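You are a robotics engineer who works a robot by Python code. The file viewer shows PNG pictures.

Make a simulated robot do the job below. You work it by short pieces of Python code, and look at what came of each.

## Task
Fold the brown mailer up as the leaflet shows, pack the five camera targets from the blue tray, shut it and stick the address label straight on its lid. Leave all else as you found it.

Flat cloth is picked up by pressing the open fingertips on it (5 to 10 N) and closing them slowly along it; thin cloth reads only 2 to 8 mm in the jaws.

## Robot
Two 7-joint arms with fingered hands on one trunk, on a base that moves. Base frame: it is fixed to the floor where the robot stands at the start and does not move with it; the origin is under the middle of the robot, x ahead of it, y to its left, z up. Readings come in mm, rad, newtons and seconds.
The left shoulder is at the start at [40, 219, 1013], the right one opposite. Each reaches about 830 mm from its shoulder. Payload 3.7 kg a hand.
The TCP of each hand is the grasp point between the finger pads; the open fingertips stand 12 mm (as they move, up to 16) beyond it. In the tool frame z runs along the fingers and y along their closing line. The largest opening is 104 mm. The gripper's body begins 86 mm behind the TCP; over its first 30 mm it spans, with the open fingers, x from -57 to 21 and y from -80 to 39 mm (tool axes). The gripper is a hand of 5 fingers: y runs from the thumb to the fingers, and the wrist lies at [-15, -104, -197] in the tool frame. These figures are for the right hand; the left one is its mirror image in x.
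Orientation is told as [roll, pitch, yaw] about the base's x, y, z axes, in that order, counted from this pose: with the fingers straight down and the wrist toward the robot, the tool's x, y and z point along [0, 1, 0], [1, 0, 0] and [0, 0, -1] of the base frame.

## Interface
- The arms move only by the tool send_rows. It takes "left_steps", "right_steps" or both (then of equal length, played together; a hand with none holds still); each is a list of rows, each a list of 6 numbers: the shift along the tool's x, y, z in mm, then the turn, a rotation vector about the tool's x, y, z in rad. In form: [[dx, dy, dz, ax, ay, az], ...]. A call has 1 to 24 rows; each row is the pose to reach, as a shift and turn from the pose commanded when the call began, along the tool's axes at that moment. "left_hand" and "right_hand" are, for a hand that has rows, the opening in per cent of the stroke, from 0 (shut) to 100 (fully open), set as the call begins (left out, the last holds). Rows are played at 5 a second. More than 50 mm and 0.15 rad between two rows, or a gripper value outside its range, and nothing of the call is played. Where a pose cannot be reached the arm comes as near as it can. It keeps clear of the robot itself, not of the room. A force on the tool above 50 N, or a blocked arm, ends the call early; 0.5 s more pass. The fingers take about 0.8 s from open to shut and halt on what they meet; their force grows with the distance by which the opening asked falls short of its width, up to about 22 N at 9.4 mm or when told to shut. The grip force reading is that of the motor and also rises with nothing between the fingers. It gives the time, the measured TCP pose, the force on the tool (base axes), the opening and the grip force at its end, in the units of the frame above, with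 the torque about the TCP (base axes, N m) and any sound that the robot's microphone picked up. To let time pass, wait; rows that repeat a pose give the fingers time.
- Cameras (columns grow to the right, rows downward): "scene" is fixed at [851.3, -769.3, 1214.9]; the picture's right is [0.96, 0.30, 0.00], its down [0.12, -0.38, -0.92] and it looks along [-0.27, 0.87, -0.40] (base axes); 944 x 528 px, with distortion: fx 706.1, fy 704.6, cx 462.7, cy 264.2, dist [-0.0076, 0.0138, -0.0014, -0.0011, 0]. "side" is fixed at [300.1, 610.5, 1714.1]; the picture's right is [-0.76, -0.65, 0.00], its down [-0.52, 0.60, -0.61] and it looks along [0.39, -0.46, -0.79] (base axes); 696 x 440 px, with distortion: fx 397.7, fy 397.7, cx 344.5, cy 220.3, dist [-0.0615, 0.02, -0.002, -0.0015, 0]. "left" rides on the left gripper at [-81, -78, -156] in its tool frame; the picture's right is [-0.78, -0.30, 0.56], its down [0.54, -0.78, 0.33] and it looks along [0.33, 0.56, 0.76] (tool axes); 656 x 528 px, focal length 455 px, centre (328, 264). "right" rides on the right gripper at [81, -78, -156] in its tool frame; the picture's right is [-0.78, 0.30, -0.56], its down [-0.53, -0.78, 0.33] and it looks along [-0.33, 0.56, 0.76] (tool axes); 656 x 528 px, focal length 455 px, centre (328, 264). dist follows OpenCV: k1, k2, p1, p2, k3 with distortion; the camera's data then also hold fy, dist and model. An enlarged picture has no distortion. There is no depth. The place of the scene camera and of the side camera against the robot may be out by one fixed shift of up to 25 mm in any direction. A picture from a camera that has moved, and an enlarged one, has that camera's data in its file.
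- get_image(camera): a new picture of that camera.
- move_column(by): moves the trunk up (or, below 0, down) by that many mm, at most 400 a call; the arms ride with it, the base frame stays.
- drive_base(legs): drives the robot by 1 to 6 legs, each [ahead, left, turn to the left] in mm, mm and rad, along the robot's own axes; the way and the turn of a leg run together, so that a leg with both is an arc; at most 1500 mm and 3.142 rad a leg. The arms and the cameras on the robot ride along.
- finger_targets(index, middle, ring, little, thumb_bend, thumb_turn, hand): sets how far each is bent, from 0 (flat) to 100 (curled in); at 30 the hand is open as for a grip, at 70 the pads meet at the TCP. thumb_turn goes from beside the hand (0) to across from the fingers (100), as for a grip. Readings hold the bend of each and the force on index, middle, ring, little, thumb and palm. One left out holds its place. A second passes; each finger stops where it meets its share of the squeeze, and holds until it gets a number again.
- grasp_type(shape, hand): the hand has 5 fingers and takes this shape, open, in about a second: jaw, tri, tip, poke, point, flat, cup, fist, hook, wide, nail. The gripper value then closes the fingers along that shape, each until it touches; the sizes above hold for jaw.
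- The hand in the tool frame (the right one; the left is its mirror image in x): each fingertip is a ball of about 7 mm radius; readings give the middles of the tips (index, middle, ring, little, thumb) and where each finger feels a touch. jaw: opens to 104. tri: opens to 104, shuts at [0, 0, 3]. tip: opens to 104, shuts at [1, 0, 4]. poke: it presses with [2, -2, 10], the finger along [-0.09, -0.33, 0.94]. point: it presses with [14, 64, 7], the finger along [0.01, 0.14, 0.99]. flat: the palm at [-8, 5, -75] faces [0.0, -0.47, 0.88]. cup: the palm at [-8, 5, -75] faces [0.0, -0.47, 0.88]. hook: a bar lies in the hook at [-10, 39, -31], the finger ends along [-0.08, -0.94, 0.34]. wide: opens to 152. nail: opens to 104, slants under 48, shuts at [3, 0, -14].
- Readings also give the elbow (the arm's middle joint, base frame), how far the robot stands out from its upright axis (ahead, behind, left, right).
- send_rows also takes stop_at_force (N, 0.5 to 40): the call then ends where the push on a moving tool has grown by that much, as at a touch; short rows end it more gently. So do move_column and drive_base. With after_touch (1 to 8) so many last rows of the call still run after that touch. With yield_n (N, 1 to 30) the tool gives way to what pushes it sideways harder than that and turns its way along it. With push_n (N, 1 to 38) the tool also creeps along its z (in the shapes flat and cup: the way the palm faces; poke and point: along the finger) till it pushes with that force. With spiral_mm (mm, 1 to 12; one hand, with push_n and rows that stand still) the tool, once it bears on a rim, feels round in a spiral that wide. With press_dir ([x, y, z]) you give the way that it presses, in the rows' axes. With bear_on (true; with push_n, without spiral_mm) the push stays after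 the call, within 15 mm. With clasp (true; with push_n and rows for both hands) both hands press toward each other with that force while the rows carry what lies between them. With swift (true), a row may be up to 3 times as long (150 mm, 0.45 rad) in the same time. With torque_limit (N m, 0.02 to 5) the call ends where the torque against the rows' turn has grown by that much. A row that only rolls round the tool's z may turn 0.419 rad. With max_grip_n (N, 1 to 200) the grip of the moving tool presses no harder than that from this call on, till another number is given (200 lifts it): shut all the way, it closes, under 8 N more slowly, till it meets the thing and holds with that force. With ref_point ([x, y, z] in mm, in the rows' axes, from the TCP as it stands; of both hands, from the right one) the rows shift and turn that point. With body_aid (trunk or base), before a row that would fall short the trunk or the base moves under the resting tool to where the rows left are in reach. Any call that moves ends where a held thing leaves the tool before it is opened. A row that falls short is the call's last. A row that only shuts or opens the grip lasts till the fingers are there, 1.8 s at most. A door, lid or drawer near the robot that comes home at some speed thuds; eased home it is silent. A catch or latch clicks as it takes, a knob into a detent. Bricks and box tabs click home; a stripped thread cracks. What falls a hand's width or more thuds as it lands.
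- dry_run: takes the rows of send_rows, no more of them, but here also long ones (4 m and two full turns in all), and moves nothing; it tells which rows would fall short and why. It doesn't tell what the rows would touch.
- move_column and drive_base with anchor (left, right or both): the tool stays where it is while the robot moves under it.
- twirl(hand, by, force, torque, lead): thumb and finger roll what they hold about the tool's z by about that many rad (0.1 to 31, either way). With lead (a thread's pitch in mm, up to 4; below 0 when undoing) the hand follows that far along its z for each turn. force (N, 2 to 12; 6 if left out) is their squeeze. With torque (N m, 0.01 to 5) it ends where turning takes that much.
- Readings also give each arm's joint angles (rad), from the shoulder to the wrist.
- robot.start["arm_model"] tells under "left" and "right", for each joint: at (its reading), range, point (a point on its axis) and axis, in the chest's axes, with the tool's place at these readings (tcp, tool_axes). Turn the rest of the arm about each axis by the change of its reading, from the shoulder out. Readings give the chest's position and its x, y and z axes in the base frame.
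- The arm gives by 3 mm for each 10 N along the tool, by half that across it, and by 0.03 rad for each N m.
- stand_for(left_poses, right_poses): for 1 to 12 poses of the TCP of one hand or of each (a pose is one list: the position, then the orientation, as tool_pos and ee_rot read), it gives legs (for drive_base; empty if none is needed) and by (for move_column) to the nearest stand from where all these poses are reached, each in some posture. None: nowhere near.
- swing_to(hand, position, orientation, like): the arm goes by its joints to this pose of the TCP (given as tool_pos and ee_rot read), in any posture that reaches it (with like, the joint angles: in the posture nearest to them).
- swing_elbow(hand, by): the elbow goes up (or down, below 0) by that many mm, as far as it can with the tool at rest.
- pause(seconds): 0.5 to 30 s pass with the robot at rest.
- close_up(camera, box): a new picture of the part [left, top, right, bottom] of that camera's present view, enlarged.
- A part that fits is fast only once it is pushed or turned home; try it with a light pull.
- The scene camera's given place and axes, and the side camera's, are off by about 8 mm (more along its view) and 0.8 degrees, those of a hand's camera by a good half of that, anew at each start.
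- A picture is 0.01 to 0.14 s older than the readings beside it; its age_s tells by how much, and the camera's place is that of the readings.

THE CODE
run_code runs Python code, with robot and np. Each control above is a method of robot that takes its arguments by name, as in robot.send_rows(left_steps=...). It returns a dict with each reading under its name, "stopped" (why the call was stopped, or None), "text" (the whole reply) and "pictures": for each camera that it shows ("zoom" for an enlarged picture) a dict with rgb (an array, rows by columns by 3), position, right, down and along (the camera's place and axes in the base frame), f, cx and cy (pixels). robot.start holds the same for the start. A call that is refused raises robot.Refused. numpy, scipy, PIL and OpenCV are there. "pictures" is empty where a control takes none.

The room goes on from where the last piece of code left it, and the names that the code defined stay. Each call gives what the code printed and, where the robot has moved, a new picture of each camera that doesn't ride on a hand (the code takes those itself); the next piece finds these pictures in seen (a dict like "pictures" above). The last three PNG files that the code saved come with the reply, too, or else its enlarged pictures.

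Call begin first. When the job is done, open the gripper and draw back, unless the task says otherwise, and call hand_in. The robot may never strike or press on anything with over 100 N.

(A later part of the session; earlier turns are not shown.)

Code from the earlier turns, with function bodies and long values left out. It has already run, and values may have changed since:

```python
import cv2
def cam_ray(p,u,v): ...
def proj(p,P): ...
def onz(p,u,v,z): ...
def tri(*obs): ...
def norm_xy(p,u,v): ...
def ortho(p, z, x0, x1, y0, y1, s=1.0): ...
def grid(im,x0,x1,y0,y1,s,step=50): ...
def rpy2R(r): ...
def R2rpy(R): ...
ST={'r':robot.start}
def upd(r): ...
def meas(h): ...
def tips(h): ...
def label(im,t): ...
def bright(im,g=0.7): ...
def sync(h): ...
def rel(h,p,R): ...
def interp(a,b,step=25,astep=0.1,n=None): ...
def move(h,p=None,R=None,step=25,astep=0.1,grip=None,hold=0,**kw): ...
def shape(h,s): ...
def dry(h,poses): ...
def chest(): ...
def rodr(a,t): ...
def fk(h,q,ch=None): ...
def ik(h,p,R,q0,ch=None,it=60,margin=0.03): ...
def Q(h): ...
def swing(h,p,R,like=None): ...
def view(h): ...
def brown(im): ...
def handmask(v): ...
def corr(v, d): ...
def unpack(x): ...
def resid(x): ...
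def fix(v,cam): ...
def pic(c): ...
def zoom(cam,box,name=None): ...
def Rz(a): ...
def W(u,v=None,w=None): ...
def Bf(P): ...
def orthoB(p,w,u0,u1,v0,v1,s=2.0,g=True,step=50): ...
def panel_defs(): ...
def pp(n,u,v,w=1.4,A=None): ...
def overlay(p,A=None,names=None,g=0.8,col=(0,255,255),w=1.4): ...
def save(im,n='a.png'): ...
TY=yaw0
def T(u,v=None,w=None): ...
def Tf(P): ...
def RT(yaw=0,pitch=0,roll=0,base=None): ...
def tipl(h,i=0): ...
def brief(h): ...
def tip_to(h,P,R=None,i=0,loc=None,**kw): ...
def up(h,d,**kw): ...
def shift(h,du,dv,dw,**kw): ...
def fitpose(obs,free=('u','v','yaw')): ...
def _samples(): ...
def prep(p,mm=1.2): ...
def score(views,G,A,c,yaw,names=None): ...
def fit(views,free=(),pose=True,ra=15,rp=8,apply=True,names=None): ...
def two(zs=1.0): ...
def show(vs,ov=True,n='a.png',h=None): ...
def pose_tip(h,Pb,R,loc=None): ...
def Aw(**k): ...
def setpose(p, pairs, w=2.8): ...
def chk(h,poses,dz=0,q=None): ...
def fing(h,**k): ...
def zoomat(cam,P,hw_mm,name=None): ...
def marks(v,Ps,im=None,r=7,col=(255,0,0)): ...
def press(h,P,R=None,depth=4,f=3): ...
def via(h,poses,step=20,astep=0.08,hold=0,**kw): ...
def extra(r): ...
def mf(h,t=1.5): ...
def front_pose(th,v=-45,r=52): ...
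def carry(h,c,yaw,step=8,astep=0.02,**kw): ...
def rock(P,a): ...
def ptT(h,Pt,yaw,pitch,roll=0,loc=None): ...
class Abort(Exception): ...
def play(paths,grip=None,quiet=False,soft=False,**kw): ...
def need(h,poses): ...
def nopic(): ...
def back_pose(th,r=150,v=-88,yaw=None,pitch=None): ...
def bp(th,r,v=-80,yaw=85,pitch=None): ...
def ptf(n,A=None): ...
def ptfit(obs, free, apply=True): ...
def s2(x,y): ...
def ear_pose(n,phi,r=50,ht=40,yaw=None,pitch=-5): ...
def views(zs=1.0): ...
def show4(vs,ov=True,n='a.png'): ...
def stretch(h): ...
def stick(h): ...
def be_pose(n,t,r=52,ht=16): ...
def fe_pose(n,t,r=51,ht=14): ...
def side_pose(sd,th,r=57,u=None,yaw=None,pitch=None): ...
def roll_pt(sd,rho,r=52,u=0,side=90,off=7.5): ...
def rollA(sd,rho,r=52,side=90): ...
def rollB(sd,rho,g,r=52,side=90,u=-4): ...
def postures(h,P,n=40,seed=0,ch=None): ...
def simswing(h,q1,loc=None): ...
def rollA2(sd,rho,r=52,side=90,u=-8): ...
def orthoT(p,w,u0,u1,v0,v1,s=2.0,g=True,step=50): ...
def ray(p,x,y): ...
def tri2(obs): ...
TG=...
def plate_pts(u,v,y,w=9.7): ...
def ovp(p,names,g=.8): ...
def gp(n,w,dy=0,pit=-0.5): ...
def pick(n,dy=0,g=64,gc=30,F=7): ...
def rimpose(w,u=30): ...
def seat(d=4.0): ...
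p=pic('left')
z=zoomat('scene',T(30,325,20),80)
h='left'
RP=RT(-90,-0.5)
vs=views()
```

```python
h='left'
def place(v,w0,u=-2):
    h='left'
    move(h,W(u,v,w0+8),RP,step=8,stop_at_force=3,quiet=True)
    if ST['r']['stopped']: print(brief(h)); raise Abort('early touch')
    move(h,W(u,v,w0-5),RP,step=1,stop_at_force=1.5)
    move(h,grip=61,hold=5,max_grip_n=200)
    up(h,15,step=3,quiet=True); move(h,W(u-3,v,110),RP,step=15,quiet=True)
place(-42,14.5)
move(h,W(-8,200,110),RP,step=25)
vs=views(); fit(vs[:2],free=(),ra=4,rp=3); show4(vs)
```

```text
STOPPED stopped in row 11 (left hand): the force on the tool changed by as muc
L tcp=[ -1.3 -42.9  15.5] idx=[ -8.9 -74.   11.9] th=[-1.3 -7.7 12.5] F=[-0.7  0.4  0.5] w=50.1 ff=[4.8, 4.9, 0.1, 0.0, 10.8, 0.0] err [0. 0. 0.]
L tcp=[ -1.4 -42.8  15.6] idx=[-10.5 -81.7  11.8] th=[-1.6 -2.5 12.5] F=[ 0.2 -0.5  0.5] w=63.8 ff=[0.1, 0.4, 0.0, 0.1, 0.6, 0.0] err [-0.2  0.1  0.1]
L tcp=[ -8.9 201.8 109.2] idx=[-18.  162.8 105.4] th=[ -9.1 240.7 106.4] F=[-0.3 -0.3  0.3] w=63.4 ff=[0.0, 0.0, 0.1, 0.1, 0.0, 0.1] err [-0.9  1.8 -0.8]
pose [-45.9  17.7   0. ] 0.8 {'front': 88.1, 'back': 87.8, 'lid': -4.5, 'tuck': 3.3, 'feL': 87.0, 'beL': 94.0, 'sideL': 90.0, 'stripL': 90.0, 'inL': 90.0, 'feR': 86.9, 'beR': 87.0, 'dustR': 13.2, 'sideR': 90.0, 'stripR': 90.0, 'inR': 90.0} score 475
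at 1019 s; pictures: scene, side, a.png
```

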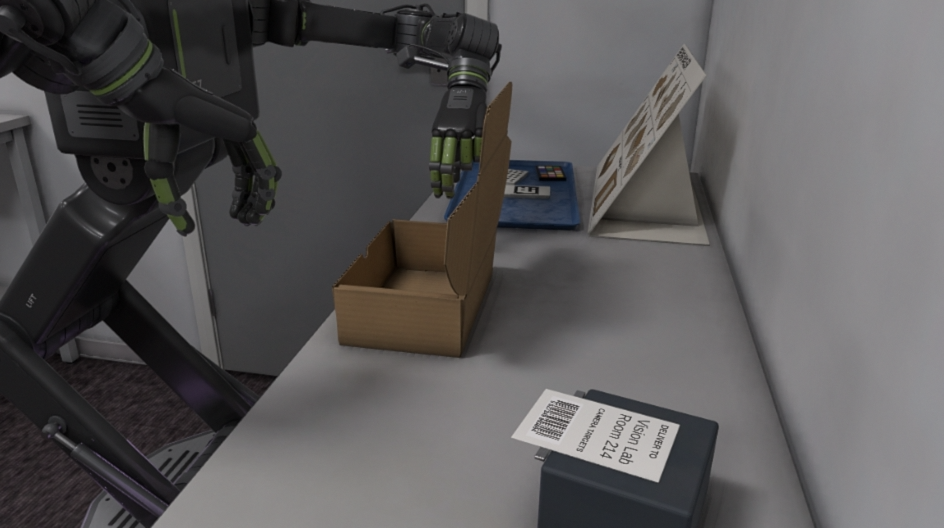

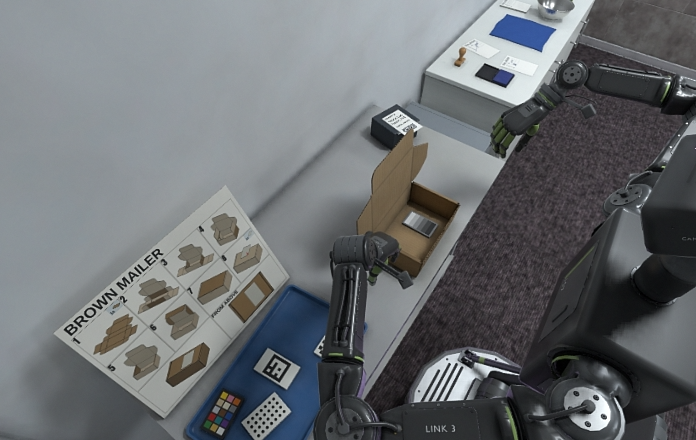

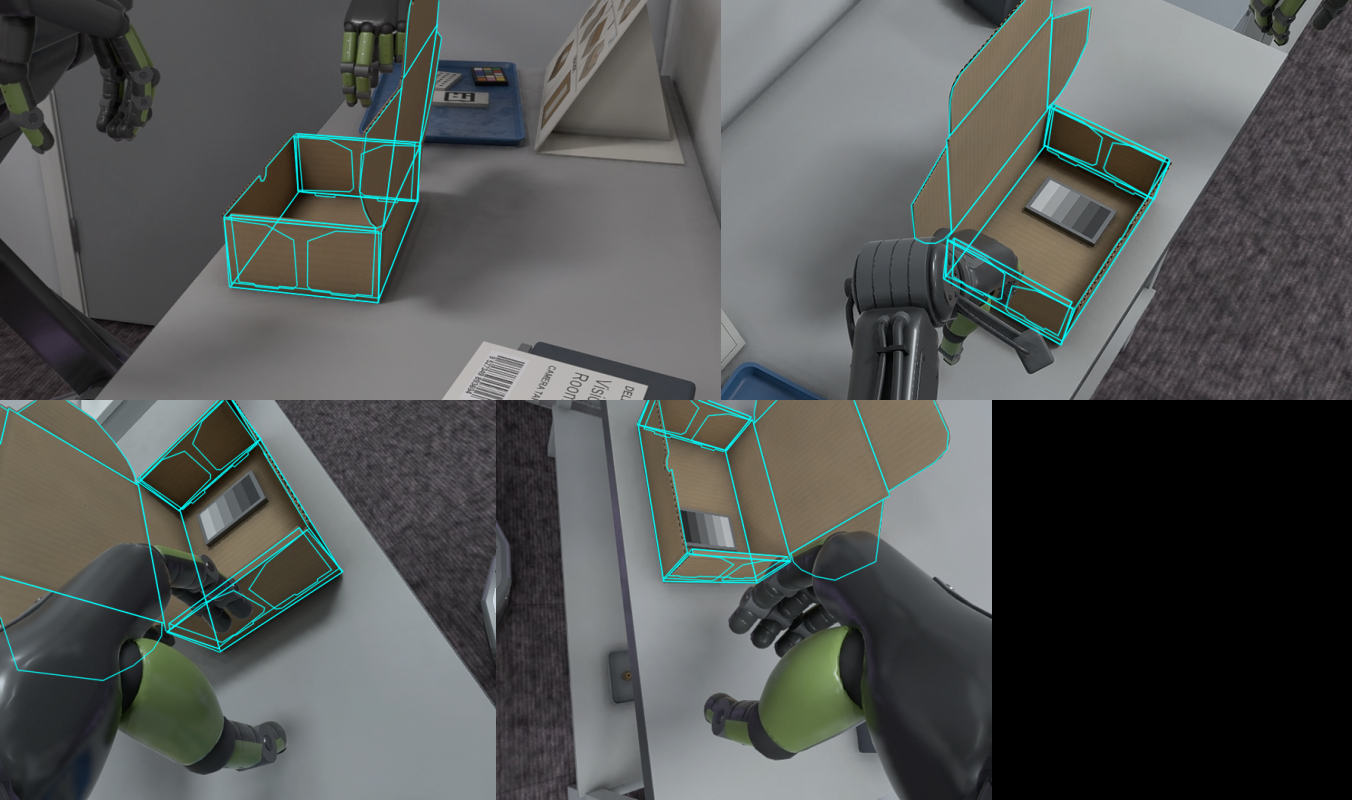

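```python
h='left'
del TG['grey']
def hover(n,dy=0,g=64):
    h='left'; via(h,[gp(n,75,dy),gp(n,36,dy)],hold=1,grip={h:g},quiet=True); return pic('left')
def torim():
    h='left'
    up(h,21,step=3,quiet=True)
    move(h,*rimpose(35),step=9,astep=0.05,hold=1,quiet=True); print(ST['r']['left_touch'])
    move(h,*rimpose(21),step=1,stop_at_force=1.5,quiet=True); print(ST['r']['left_touch'],Tf(meas(h)[0]))
move(h,T(-30,330,110),RP)
p=hover('aruco'); pick('aruco'); torim(); seat(4.3)
p2=pic('left'); z=zoomat('scene',T(30,325,20),80)
save(np.hstack([ovp(p,TG),bright(p2['rgb'],.8),cv2.resize(bright(z['rgb'],.7),(944,528))[:,200:800]]))
```

```text
L tcp=[ 17.5 314.1 107.8] idx=[  8.3 275.1 104. ] th=[ 17.4 353.  104.9] F=[0.1 0.6 0. ] w=63.4 ff=[0.0, 0.1, 0.1, 0.0, 0.0, 0.0] err [-2.7  2.  -2.2]
STOPPED stopped in row 6 (left hand): the force on the tool changed by as much
touch [[15.4, 479.8, 11.2], [33.3, 481.0, 12.2], [17.1, 561.4, 11.7]]
L tcp=[ 73.8 501.6  15.2] idx=[ 67.5 468.4  10.9] th=[ 71.6 536.8  12.5] F=[0.2 1.1 6.4] w=51.1 ff=[3.3, 2.8, 0.1, 0.0, 12.4, 0.0] err [0. 0. 0.]
held [[15.1, 487.0, 10.9], [33.2, 489.4, 11.8], [18.3, 555.4, 12.5]] [[-9.4, 27.0, 4.2], [9.8, 27.3, 3.6], None, None, [-1.7, -33.9, 7.9]]
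[[-7.4, 27.2, 4.9], [9.1, 27.1, 4.5], None, None, [0.1, -28.8, 5.8]]
STOPPED stopped in row 8 (left hand): the force on the tool changed by as much
[[-8.0, 27.3, 4.7], [8.9, 26.9, 5.2], None, None, [-0.2, -28.7, 4.2]] [ 29.616 321.659  26.7  ]
L tcp=[ 78.8 304.3  25.7] idx=[ 72.2 271.7  22.5] th=[ 77.  338.4  22.5] F=[ 0.2 -0.1  2.3] w=51.7 ff=[1.6, 1.4, 0.0, 0.0, 2.9, 0.0]
L tcp=[ 79. 303.  24.] idx=[ 72.3 270.4  20.8] th=[ 76.5 340.   20.6] F=[-0.  -0.3  3.3] w=51.8 ff=[1.5, 1.4, 0.1, 0.0, 3.1, 0.0] [[-9.0, 27.7, 4.6], [9.1, 26.9, 5.1], None, None, [0.1, -29.1, 3.0]]
L tcp=[ 79.5 303.2  23.6] idx=[ 74.  270.3  20.6] th=[ 77.  337.6  20.1] F=[-0.8 -0.4  3.4] w=50.6 ff=[4.9, 5.0, 0.1, 0.0, 10.2, 0.0] [[-8.3, 27.3, 4.4], [7.7, 27.0, 3.6], None, None, [0.3, -29.5, 3.1]] sank 3.1
at 1041 s; pictures: scene, side, a.png
```

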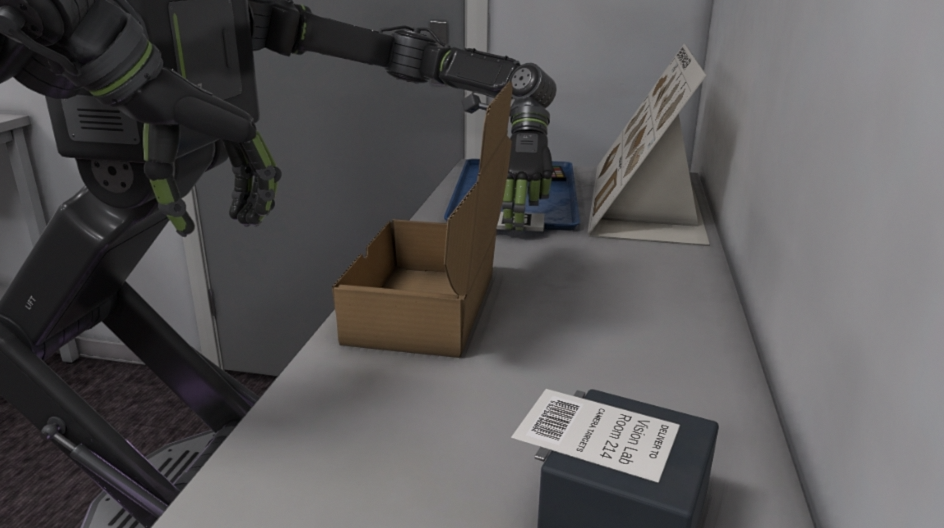

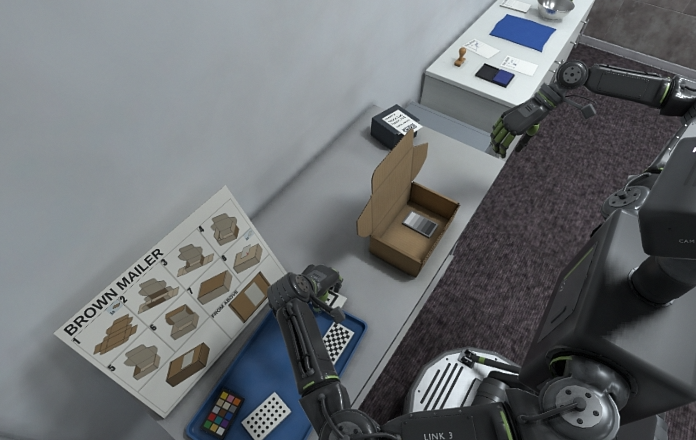

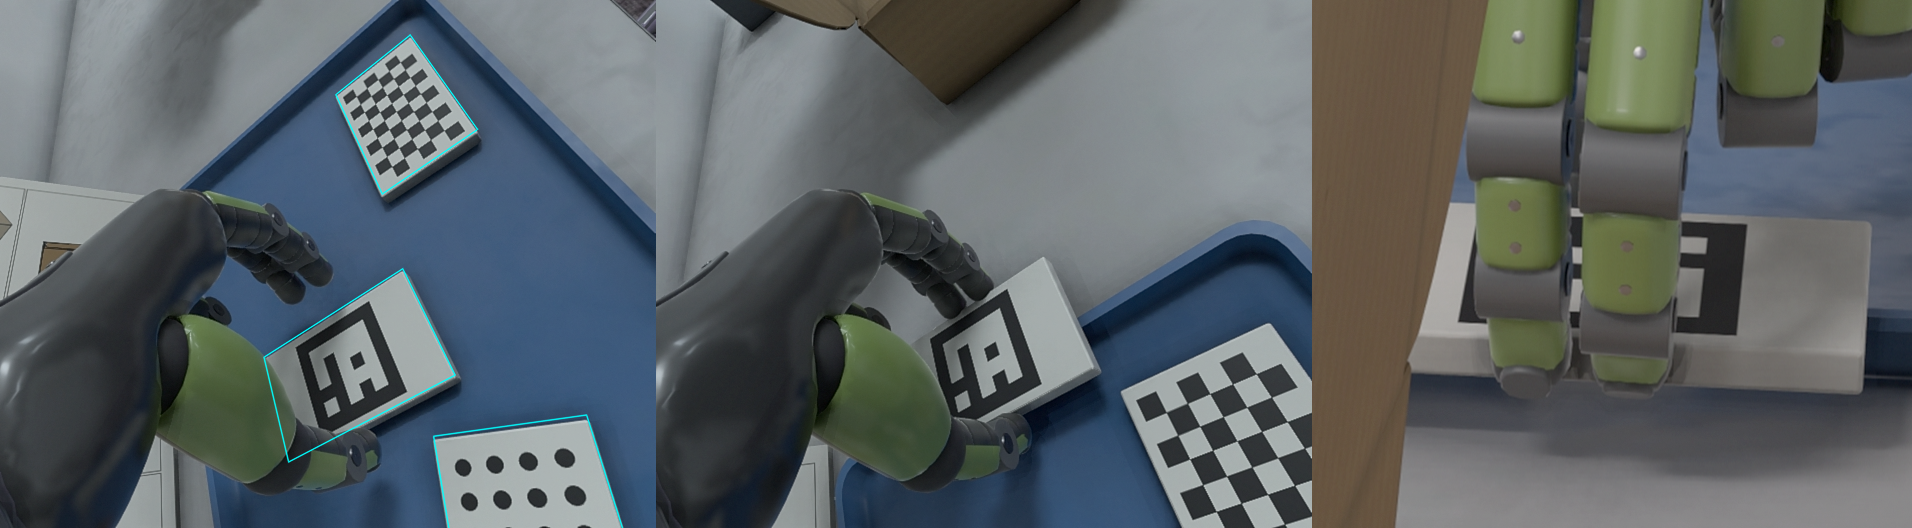

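```python
h='left'
up(h,5,step=1.5,quiet=True); shift(h,0,12,0,step=3,quiet=True)
up(h,-9,step=1,stop_at_force=1.5,quiet=True); print(Tf(meas(h)[0]))
seat(3.2)
p2=pic('left'); z=zoomat('scene',T(30,325,20),80)
save(np.hstack([bright(p2['rgb'],.8),cv2.resize(bright(z['rgb'],.7),(944,528))[:,200:800]]))
```

```text
STOPPED stopped in row 5 (left hand): the force on the tool changed by as much
[ 29.815 335.809  24.6  ]
L tcp=[ 79.9 316.9  24.4] idx=[ 73.1 284.5  20.6] th=[ 77.  352.8  20.8] F=[-0.3 -0.8  1.5] w=52.1 ff=[1.5, 1.7, 0.0, 0.0, 3.0, 0.0]
L tcp=[ 81.1 317.7  22.1] idx=[ 74.3 285.3  18.2] th=[ 79.1 353.8  18.4] F=[-0.8 -0.5  2.6] w=52.1 ff=[1.3, 1.4, 0.0, 0.0, 2.7, 0.1] [[-9.5, 25.4, 3.3], [8.4, 25.8, 3.9], None, None, [0.4, -29.6, 3.0]]
L tcp=[ 81.2 317.8  21.8] idx=[ 74.4 285.4  17.9] th=[ 79.  352.   18.7] F=[-0.7  0.4  2. ] w=50.4 ff=[4.8, 4.5, 0.1, 0.0, 9.6, 0.1] [[-9.0, 27.0, 4.0], [9.3, 27.1, 4.2], None, None, [1.0, -29.4, 2.9]] sank 2.8
at 1049 s; pictures: scene, side, a.png
```

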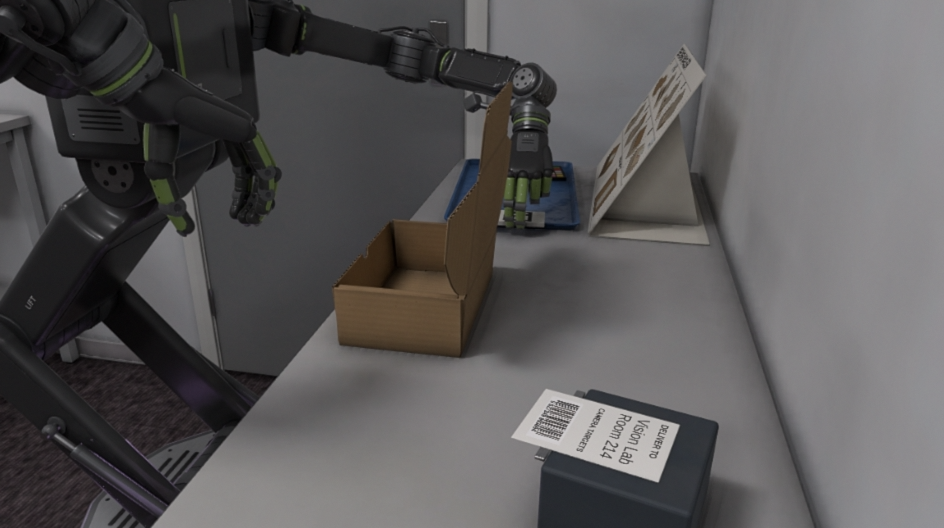

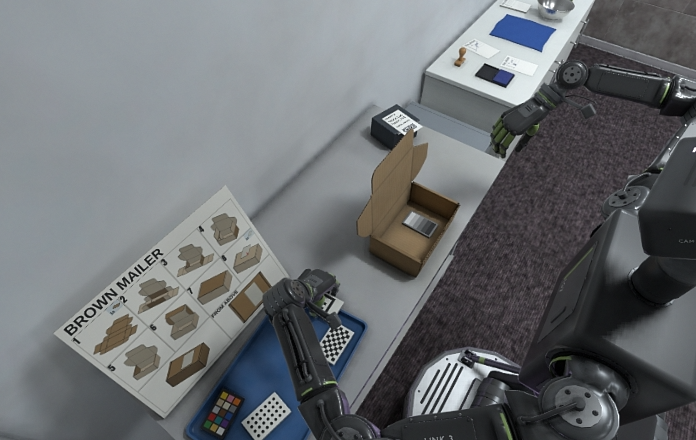

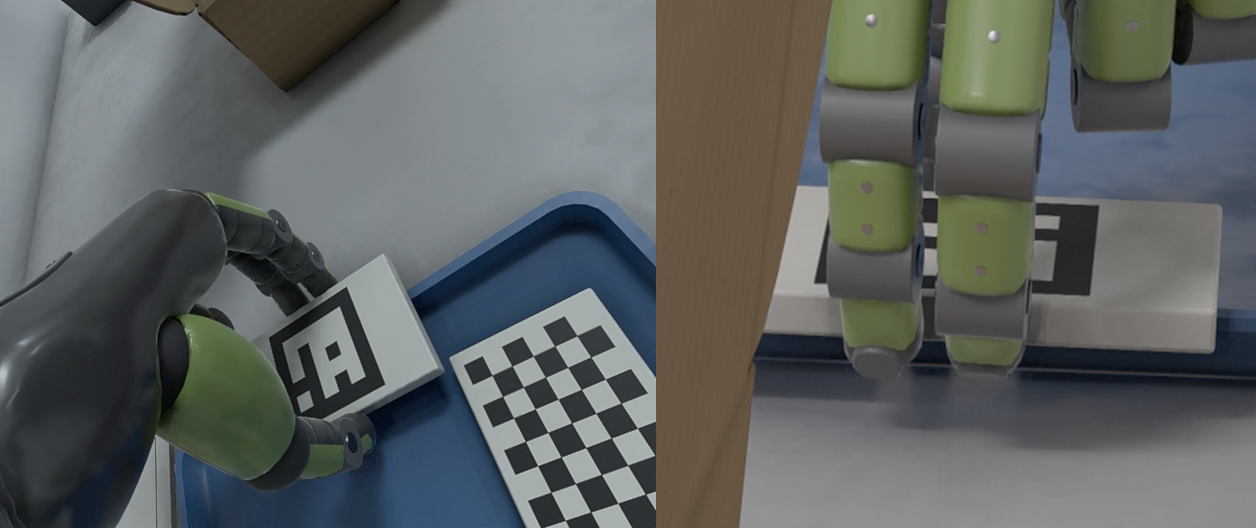

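```python
h='left'
def tobox(v):
    h='left'; up(h,16,step=3,quiet=True)
    via(h,[(W(-5,230,45),RP),(W(-5,195,103),RP),(W(-3,v,103),RP)],step=12,astep=0.05); print(ST['r']['left_touch'])
tobox(39); place(39,14.5)
move(h,W(-8,200,110),RP,step=25,quiet=True); move(h,T(-30,330,110),RP,quiet=True)
del TG['aruco']
p=hover('dots')
vs=two(); fit(vs[:2],free=(),ra=4,rp=3)
save(np.hstack([ovp(p,TG),cv2.resize(overlay(vs[1]),(835,528))]))
```

```text
L tcp=[ -3.3  39.3 102.3] idx=[-12.2   7.4  98.4] th=[-3.2 73.5 99.2] F=[-0.1  1.3 -0.9] w=50.2 ff=[4.7, 5.0, 0.1, 0.0, 9.8, 0.0] err [-0.3  0.3 -0.7]
[[-9.1, 27.6, 4.6], [9.5, 27.4, 4.1], None, None, [0.9, -28.6, 3.2]]
STOPPED stopped in row 9 (left hand): the force on the tool changed by as much
L tcp=[-2.5 37.1 15.4] idx=[-11.5   5.2  11.4] th=[-2.4 71.4 12.4] F=[0.4 0.8 0.3] w=50.1 ff=[5.1, 4.6, 0.0, 0.1, 10.5, 0.1] err [0. 0. 0.]
L tcp=[-2.6 37.1 15.4] idx=[-12.3  -1.7  11.4] th=[-2.2 76.5 11.9] F=[0.2 0.8 0.1] w=64.1 ff=[0.0, 0.1, 0.0, 0.0, 0.3, 0.0] err [-0.1  0.   0. ]
pose [-45.8  17.7   0. ] 0.7 {'front': 88.1, 'back': 87.8, 'lid': -4.5, 'tuck': 3.3, 'feL': 87.0, 'beL': 94.0, 'sideL': 90.0, 'stripL': 90.0, 'inL': 90.0, 'feR': 86.9, 'beR': 87.0, 'dustR': 13.2, 'sideR': 90.0, 'stripR': 90.0, 'inR': 90.0} score 505
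at 1077 s; pictures: scene, side, a.png
```

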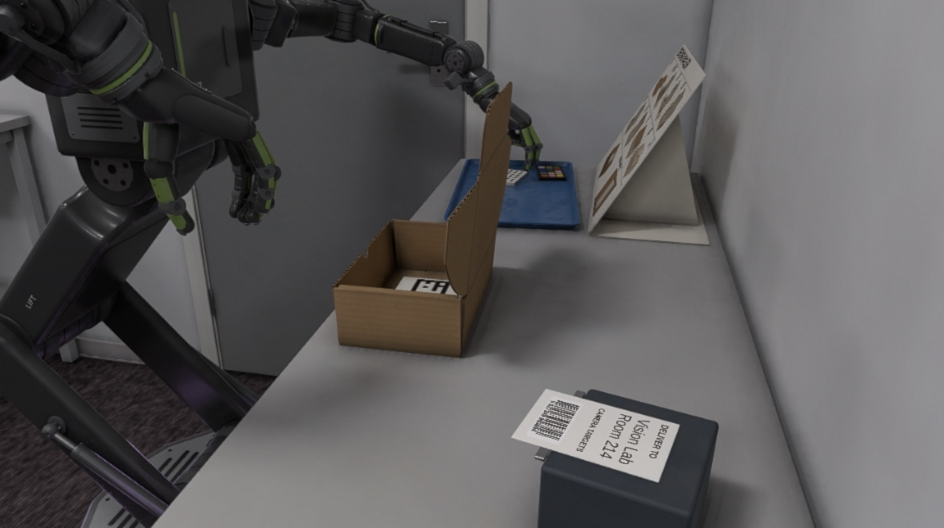

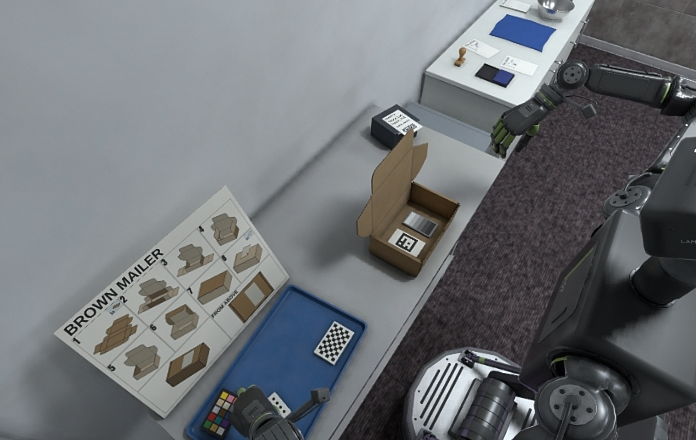

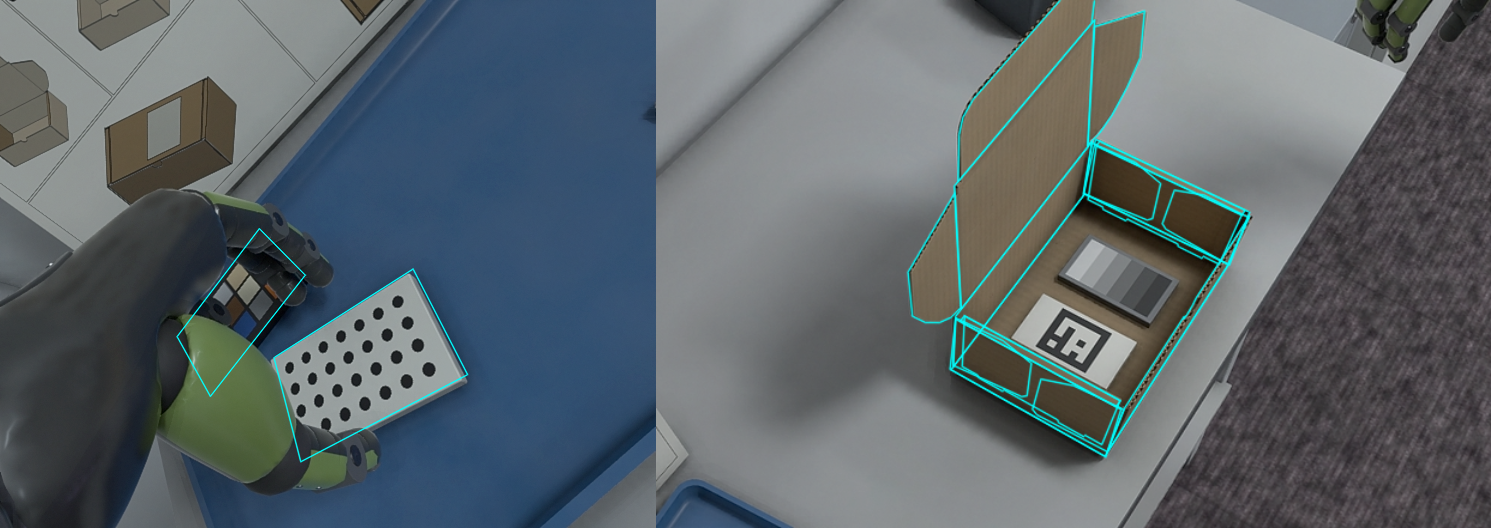

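```python
h='left'
TG['dots']=(-26,611.8,-10.4)
def rimpose(w,u=30,dv=0): return (T(u,323+0.083*u-1.5+dv,w),RT(-85.3,-0.5,base=TY))
def torim():
    h='left'
    up(h,21,step=3,quiet=True)
    move(h,*rimpose(35,dv=-5),step=9,astep=0.05,hold=1,quiet=True); print(ST['r']['left_touch'])
    move(h,*rimpose(21,dv=-5),step=1,stop_at_force=1.5,quiet=True); print(Tf(meas(h)[0]))
    seat(3.0)
    up(h,5,step=1.5,quiet=True); move(h,*rimpose(29.5,dv=10),step=3,quiet=True)
    up(h,-10,step=1,stop_at_force=1.5,quiet=True); print(Tf(meas(h)[0]))
    seat(3.0)
pick('dots'); torim()
p2=pic('left'); z=zoomat('scene',T(30,325,20),80)
save(np.hstack([bright(p2['rgb'],.8),cv2.resize(bright(z['rgb'],.7),(944,528))[:,200:800]]))
```

```text
STOPPED stopped in row 8 (left hand): the force on the tool changed by as much
touch [[13.2, 595.7, 11.1], [16.9, 613.8, 11.2], [-65.0, 619.1, 12.1]]
L tcp=[ 28.3 594.1  14.3] idx=[ 57.9 578.5  10. ] th=[ -5.7 602.1  11.7] F=[-0.4  0.9  5.4] w=51.1 ff=[3.0, 2.8, 0.0, 0.0, 11.0, 0.0] err [0. 0. 0.]
held [[4.7, 596.9, 10.0], [7.6, 615.7, 10.0], [-59.2, 619.7, 11.7]] [[-8.7, 25.6, 4.0], [8.8, 27.2, 3.7], None, None, [-2.7, -33.4, 7.5]]
[[-8.6, 26.1, 3.6], [8.3, 28.0, 5.3], None, None, [1.0, -29.7, 5.4]]
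STOPPED stopped in row 11 (left hand): the force on the tool changed by as muc
[ 28.96  320.116  25.5  ]
L tcp=[ 79.9 300.6  26.8] idx=[ 73.1 267.6  23.3] th=[ 77.2 335.1  22.5] F=[-1.  -0.5  1.2] w=51.7 ff=[1.4, 1.1, 0.0, 0.0, 2.7, 0.0]
L tcp=[ 79.5 300.5  23.9] idx=[ 74.1 266.8  20.5] th=[ 77.8 335.8  21. ] F=[-0.3 -0.1  1.1] w=52.2 ff=[1.5, 1.1, 0.1, 0.0, 2.5, 0.0] [[-7.8, 26.7, 3.7], [8.5, 27.0, 5.1], None, None, [1.2, -29.6, 4.8]]
L tcp=[ 79.7 300.8  23.6] idx=[ 72.7 268.   20.5] th=[ 77.8 334.7  20. ] F=[1.  0.3 1.5] w=50.7 ff=[5.0, 4.4, 0.1, 0.0, 9.6, 0.0] [[-8.9, 26.5, 3.9], [8.9, 26.9, 3.3], None, None, [0.0, -29.5, 3.3]] sank 1.9
STOPPED stopped in row 8 (left hand): the force on the tool changed by as much
[ 30.205 332.655  24.6  ]
L tcp=[ 80.1 314.   24.8] idx=[ 74.  282.   21.2] th=[ 77.1 349.   21.4] F=[ 0.1 -0.5  1.9] w=52.4 ff=[1.5, 1.7, 0.0, 0.0, 3.0, 0.0]
L tcp=[ 81.1 314.7  21.4] idx=[ 75.4 281.7  17.6] th=[ 78.2 349.7  18. ] F=[-0.9  0.4  2.9] w=52.5 ff=[1.3, 1.1, 0.0, 0.1, 2.5, 0.0] [[-8.5, 27.3, 3.8], [8.7, 27.1, 4.0], None, None, [-0.5, -29.4, 2.8]]
L tcp=[ 81.4 314.8  21.1] idx=[ 74.5 282.   17.8] th=[ 79.4 349.   18.2] F=[ 0.1 -0.3  1.4] w=50.9 ff=[4.8, 4.5, 0.1, 0.0, 9.6, 0.1] [[-9.2, 27.2, 4.0], [9.0, 27.3, 4.0], None, None, [1.4, -29.0, 3.4]] sank 3.5
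at 1107 s; pictures: scene, side, a.png
```

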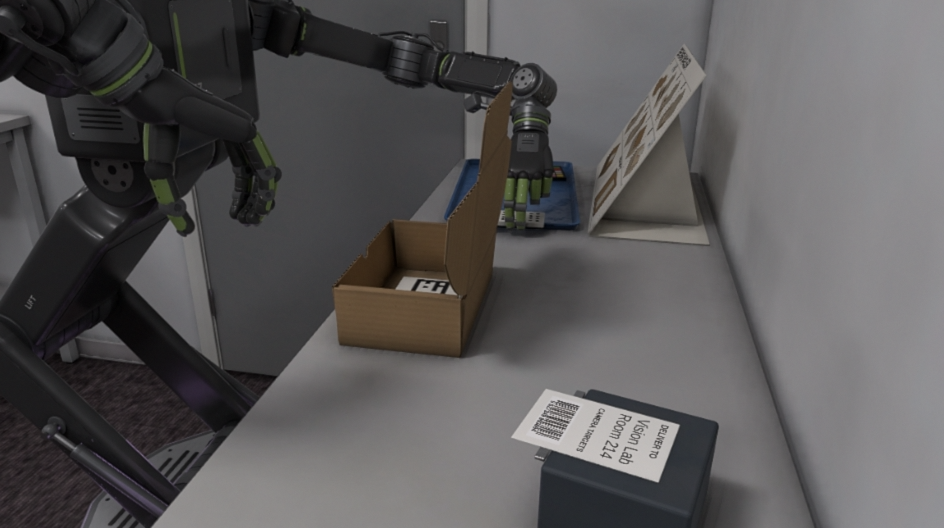

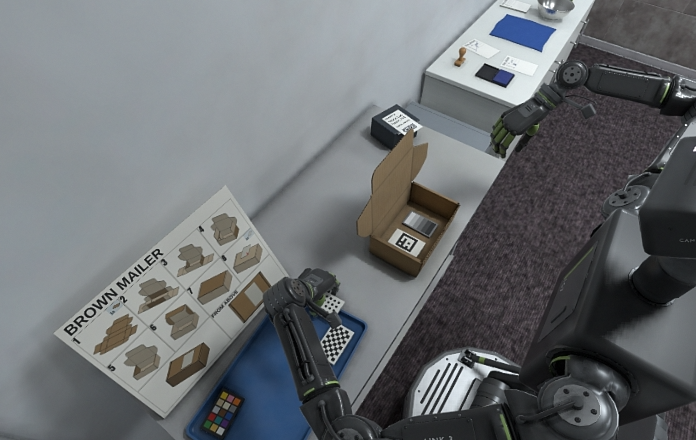

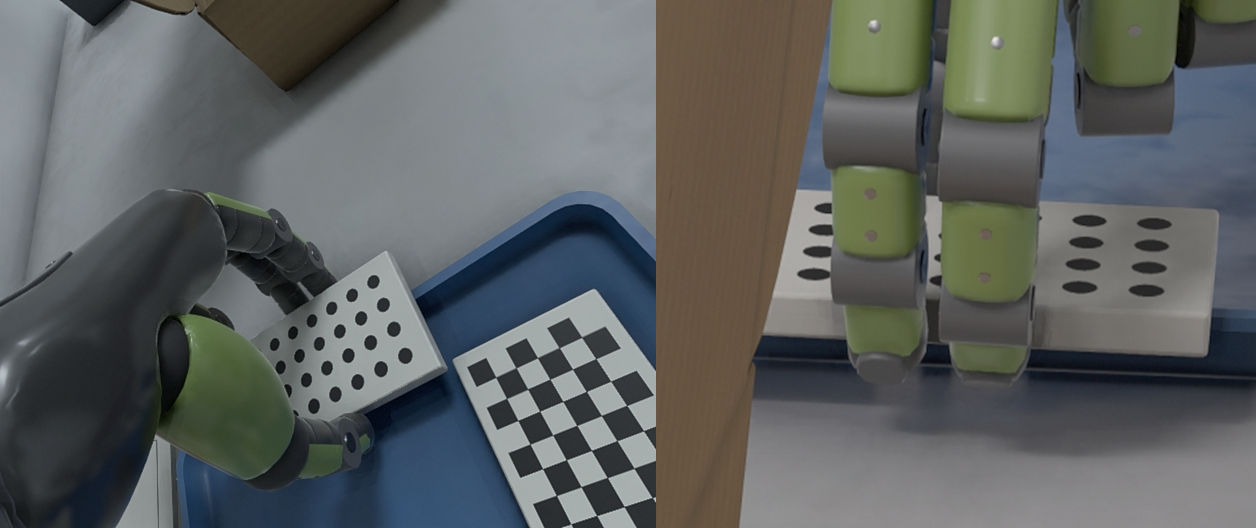

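```python
h='left'
tobox(-42); place(-42,19)
move(h,W(-8,200,110),RP,step=25,quiet=True); move(h,T(-40,330,110),RP,quiet=True)
del TG['dots']
p=hover('check',g=61)
vs=two(); fit(vs[:2],free=(),ra=4,rp=3)
print(Tf(tips(h)[[0,1,4]]).round(1))
save(np.hstack([ovp(p,TG),cv2.resize(overlay(vs[1]),(835,528))]))
```

```text
L tcp=[  0.1 -42.3 101.4] idx=[ -8.  -74.9  97.8] th=[ 0.5 -8.3 98.2] F=[ 0.3  0.1 -1. ] w=50.4 ff=[4.9, 5.2, 0.0, 0.1, 10.1, 0.0] err [ 3.1 -0.3 -1.6]
[[-7.7, 27.1, 4.3], [9.2, 26.3, 4.1], None, None, [0.4, -29.0, 3.0]]
STOPPED stopped in row 9 (left hand): the force on the tool changed by as much
L tcp=[  1.1 -40.7  18.5] idx=[ -8.2 -72.7  14.7] th=[ 1.  -6.9 15. ] F=[0.3 0.3 1.5] w=49.5 ff=[5.0, 4.9, 0.1, 0.0, 9.5, 0.1] err [0. 0. 0.]
L tcp=[  0.9 -40.8  18.2] idx=[ -7.5 -79.5  14.5] th=[ 1.5 -0.7 14.7] F=[ 0.7 -0.1 -0.7] w=66.5 ff=[0.0, 0.0, 0.0, 0.1, 0.1, 0.1] err [-0.2 -0.2 -0.3]
pose [-45.7  17.6   0. ] 0.7 {'front': 88.1, 'back': 87.8, 'lid': -4.5, 'tuck': 3.3, 'feL': 87.0, 'beL': 94.0, 'sideL': 90.0, 'stripL': 90.0, 'inL': 90.0, 'feR': 86.9, 'beR': 87.0, 'dustR': 13.2, 'sideR': 90.0, 'stripR': 90.0, 'inR': 90.0} score 503
[[ -8.4 389.2  32.8]
 [ -8.7 406.5  32.3]
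 [-87.5 394.3  32.8]]
at 1137 s; pictures: scene, side, a.png
```

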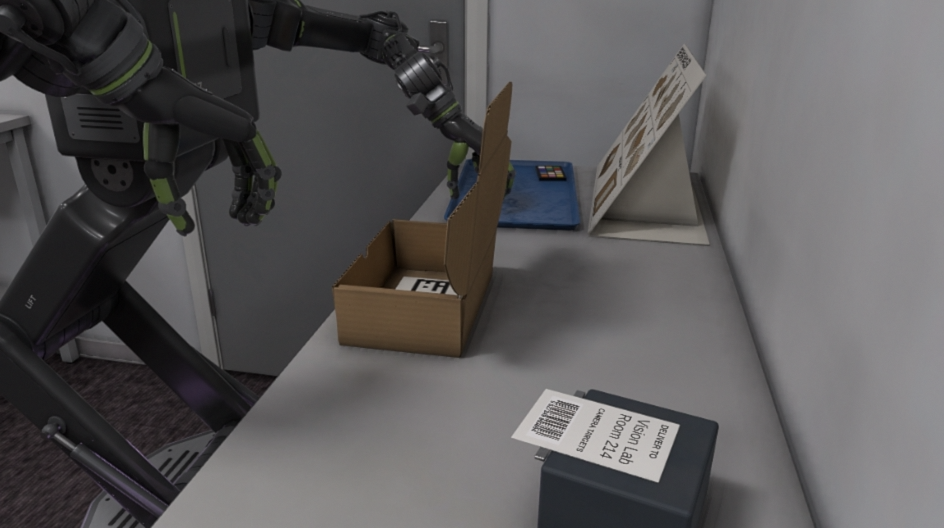

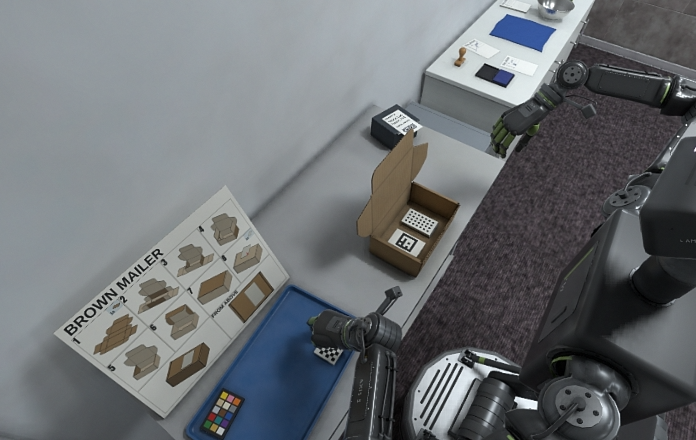

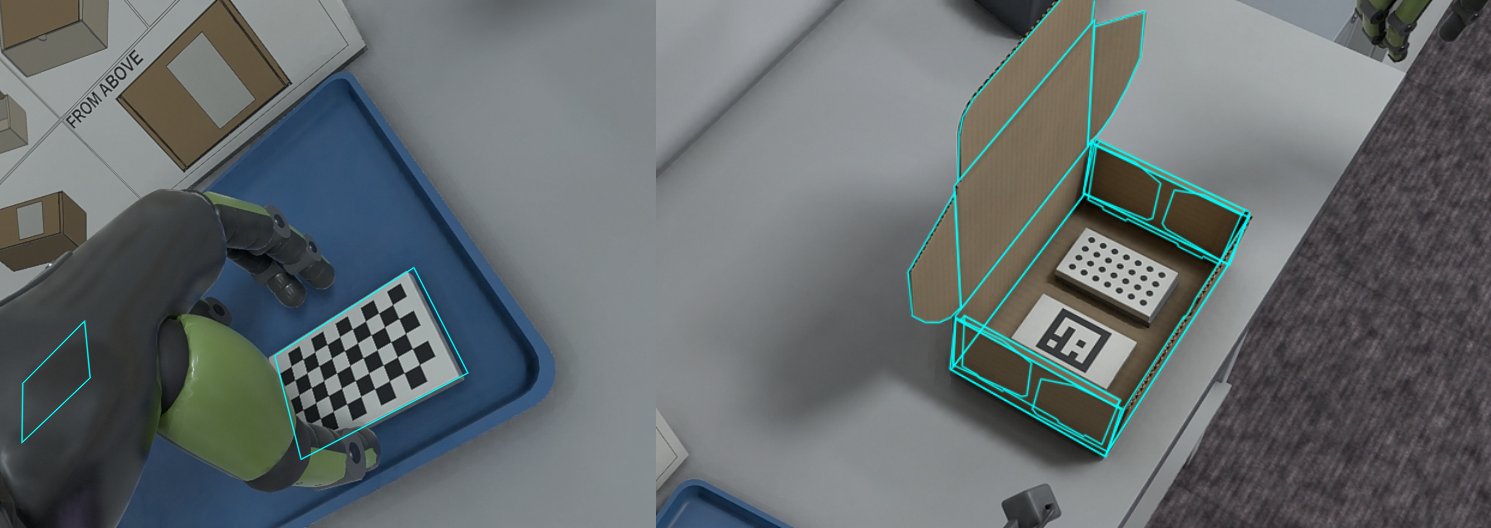

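```python
h='left'
TG['check']=(-47.1+4.6,398.2,3.2)
move(h,*gp('check',30),step=3,hold=2,quiet=True); print(Tf(tips(h)[[0,1,4]]).round(1))
pick('check',g=None)
p=pic('left')
T_=np.array(ST['r']['left_touch'][4]); assert meas(h)[0][2]<816.3, 'too high'
torim()
p2=pic('left'); z=zoomat('scene',T(30,325,20),80)
save(np.hstack([bright(p['rgb'],.8),bright(p2['rgb'],.8),cv2.resize(bright(z['rgb'],.7),(944,528))[:,200:800]]))
```

```text
[[ -5.3 392.2  26.6]
 [ -5.6 409.5  26.1]
 [-84.4 397.3  26.6]]
STOPPED stopped in row 8 (left hand): the force on the tool changed by as much
touch [[-5.1, 392.6, 10.6], [-7.1, 409.2, 9.8], [-74.2, 396.4, 10.4]]
L tcp=[  8.7 379.   15.5] idx=[ 42.  373.1  11.7] th=[-25.4 378.1  11.9] F=[0.9 1.  7.9] w=51.6 ff=[2.3, 3.4, 0.0, 0.1, 12.9, 0.0] err [0. 0. 0.]
held [[-8.4, 391.2, 11.7], [-9.9, 407.6, 11.3], [-75.9, 395.3, 11.9]] [[-7.7, 28.7, 4.5], [7.9, 27.7, 3.6], None, None, [-2.3, -32.8, 8.1]]
[[-9.2, 28.5, 4.2], [9.5, 28.0, 4.8], None, None, [-0.1, -28.0, 4.6]]
STOPPED stopped in row 6 (left hand): the force on the tool changed by as much
[ 29.2  319.49  26.4 ]
L tcp=[ 79.1 301.6  26.6] idx=[ 72.4 267.3  22.7] th=[ 75.7 336.6  23. ] F=[-0.4 -0.5  0.7] w=53.1 ff=[0.7, 1.5, 0.1, 0.1, 2.2, 0.1]
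L tcp=[ 80.6 300.2  24.4] idx=[ 74.  265.9  20.5] th=[ 77.2 335.2  20.8] F=[-0.6 -0.1  2.5] w=53.1 ff=[0.9, 1.6, 0.0, 0.0, 2.2, 0.1] [[-8.6, 28.4, 4.8], [8.7, 26.8, 3.9], None, None, [-1.0, -28.8, 4.0]]
L tcp=[ 80.7 300.5  24.3] idx=[ 73.9 266.8  21.2] th=[ 77.7 334.6  21.5] F=[-1.5  0.1  1.3] w=51.0 ff=[4.3, 5.4, 0.0, 0.0, 9.5, 0.1] [[-8.9, 28.2, 5.4], [8.5, 27.4, 4.9], None, None, [0.4, -28.1, 3.1]] sank 2.1
STOPPED stopped in row 8 (left hand): the force on the tool changed by as much
[ 30.653 332.108  26.3  ]
L tcp=[ 80.1 313.7  26.1] idx=[ 73.2 280.   23. ] th=[ 78.1 348.1  22.6] F=[ 1.  -0.6  1.7] w=52.2 ff=[1.1, 2.5, 0.0, 0.0, 3.0, 0.0]
L tcp=[ 80.1 314.8  23.2] idx=[ 73.2 281.1  20.1] th=[ 77.1 349.7  19.8] F=[-0.4  0.   2.3] w=52.6 ff=[0.8, 1.9, 0.1, 0.1, 2.7, 0.1] [[-9.0, 27.2, 3.5], [9.0, 27.8, 3.6], None, None, [-0.7, -28.4, 2.3]]
L tcp=[ 80.2 314.8  23.2] idx=[ 75.  281.4  19.1] th=[ 76.4 349.4  20. ] F=[-0.6 -0.6  2.1] w=50.8 ff=[4.0, 5.5, 0.1, 0.0, 9.9, 0.0] [[-7.1, 28.1, 3.3], [8.9, 26.7, 3.3], None, None, [0.1, -29.0, 2.8]] sank 3.1
at 1165 s; pictures: scene, side, a.png
```

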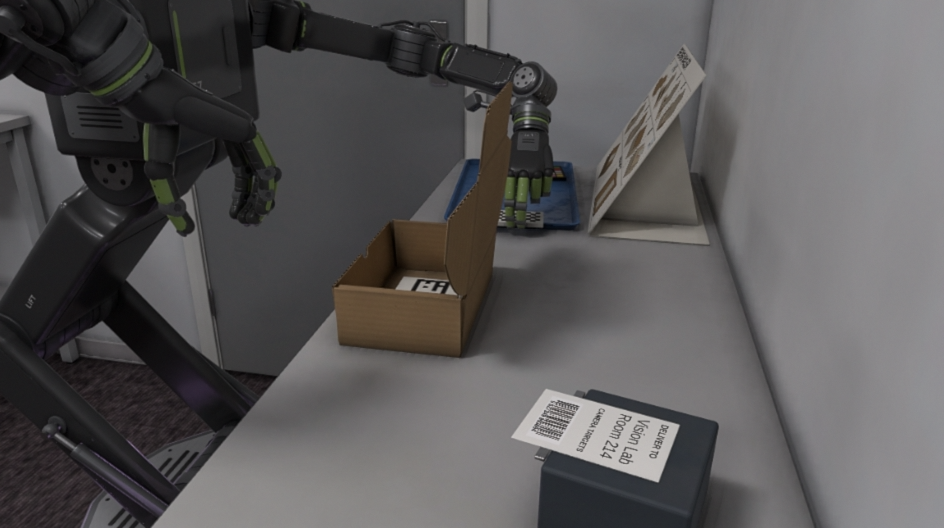

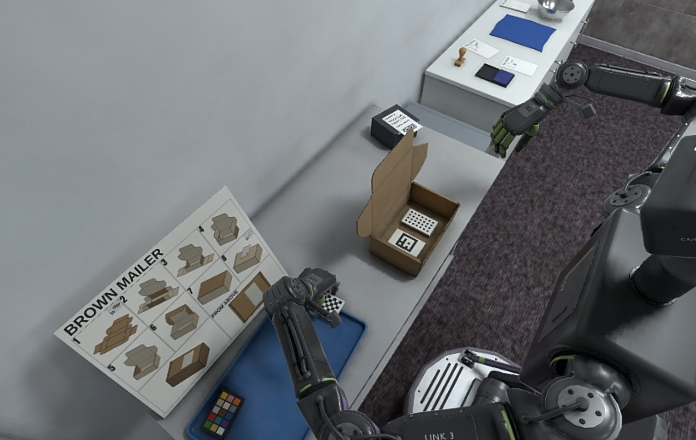

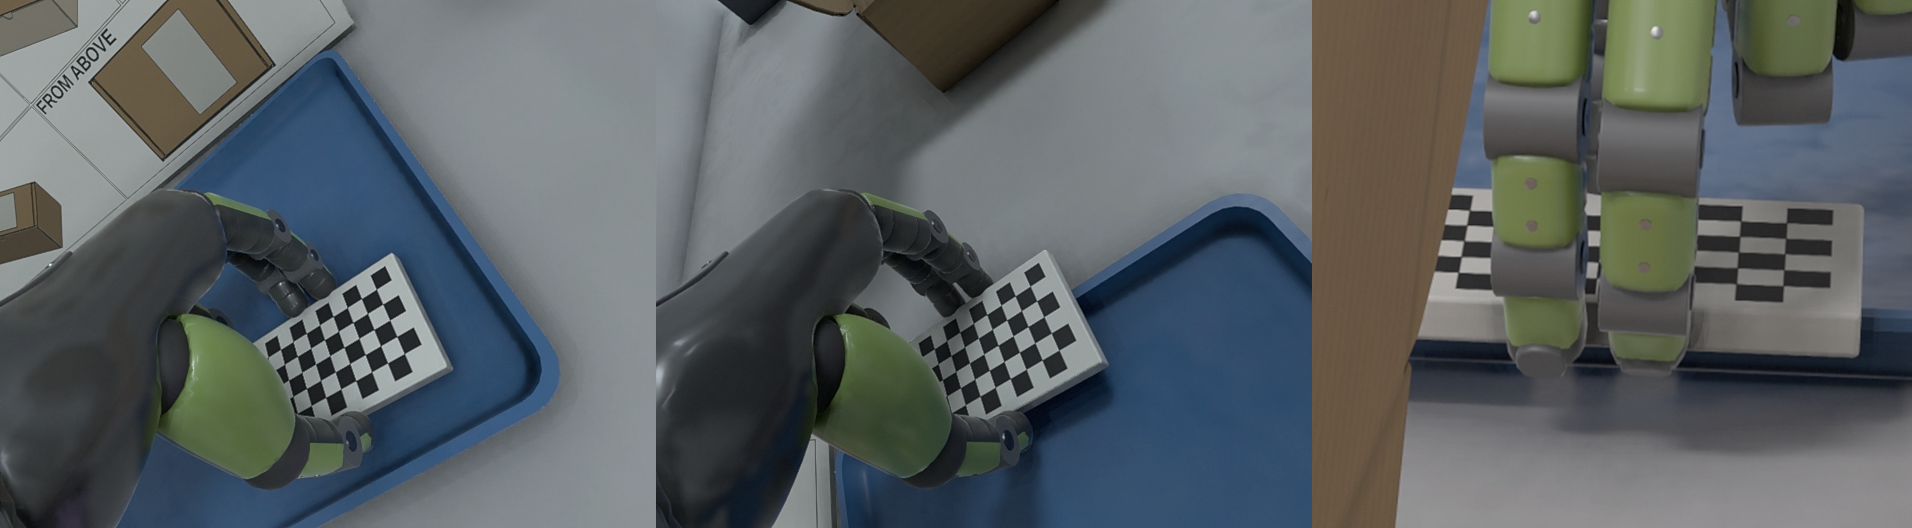

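```python
h='left'
tobox(38); place(38,19.5)
move(h,W(-8,200,110),RP,step=25,quiet=True); move(h,T(-40,330,110),RP,quiet=True)
del TG['check']
via(h,[(T(0,600,90),RT(10,-0.5,base=TY))],hold=1)
p=pic('left')
vs=two(); fit(vs[:2],free=(),ra=4,rp=3)
save(np.hstack([ovp(p,TG),cv2.resize(overlay(vs[1]),(835,528))]))
save(orthoT(p,10,0,120,590,740,s=5,step=10),'b.png')
```

```text
L tcp=[ -3.3  39.3 101.1] idx=[-10.9   6.3  96.9] th=[-3.5 72.7 98.1] F=[0.  0.2 0.1] w=50.8 ff=[4.0, 5.6, 0.0, 0.1, 9.5, 0.1] err [-0.3  1.3 -1.9]
[[-9.0, 27.5, 4.0], [8.9, 27.4, 4.0], None, None, [0.1, -29.4, 2.9]]
STOPPED stopped in row 9 (left hand): the force on the tool changed by as much
L tcp=[-3.1 39.4 20.5] idx=[-10.7   6.4  16.3] th=[-3.3 72.8 17.5] F=[0.1 0.1 0.9] w=50.8 ff=[4.4, 6.2, 0.1, 0.0, 9.5, 0.0] err [0. 0. 0.]
L tcp=[-1.5 42.7 20.7] idx=[-11.    3.5  16.3] th=[-1.6 82.9 17.2] F=[-0.7  0.3 -0.3] w=65.1 ff=[0.1, 0.0, 0.1, 0.0, 0.0, 0.0] err [1.6 3.3 0.2]
L tcp=[ 53.7 581.5  90.4] idx=[ 94.1 578.6  86.3] th=[ 14.1 574.9  86.7] F=[ 0.3  0.3 -0.2] w=65.1 ff=[0.0, 0.1, 0.1, 0.1, 0.0, 0.1] err [ 0.6 -0.2  0.4]
pose [-45.9  17.8   0. ] 0.7 {'front': 88.1, 'back': 87.8, 'lid': -4.5, 'tuck': 3.3, 'feL': 87.0, 'beL': 94.0, 'sideL': 90.0, 'stripL': 90.0, 'inL': 90.0, 'feR': 86.9, 'beR': 87.0, 'dustR': 13.2, 'sideR': 90.0, 'stripR': 90.0, 'inR': 90.0} score 510
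at 1194 s; pictures: scene, side, a.png, b.png
```

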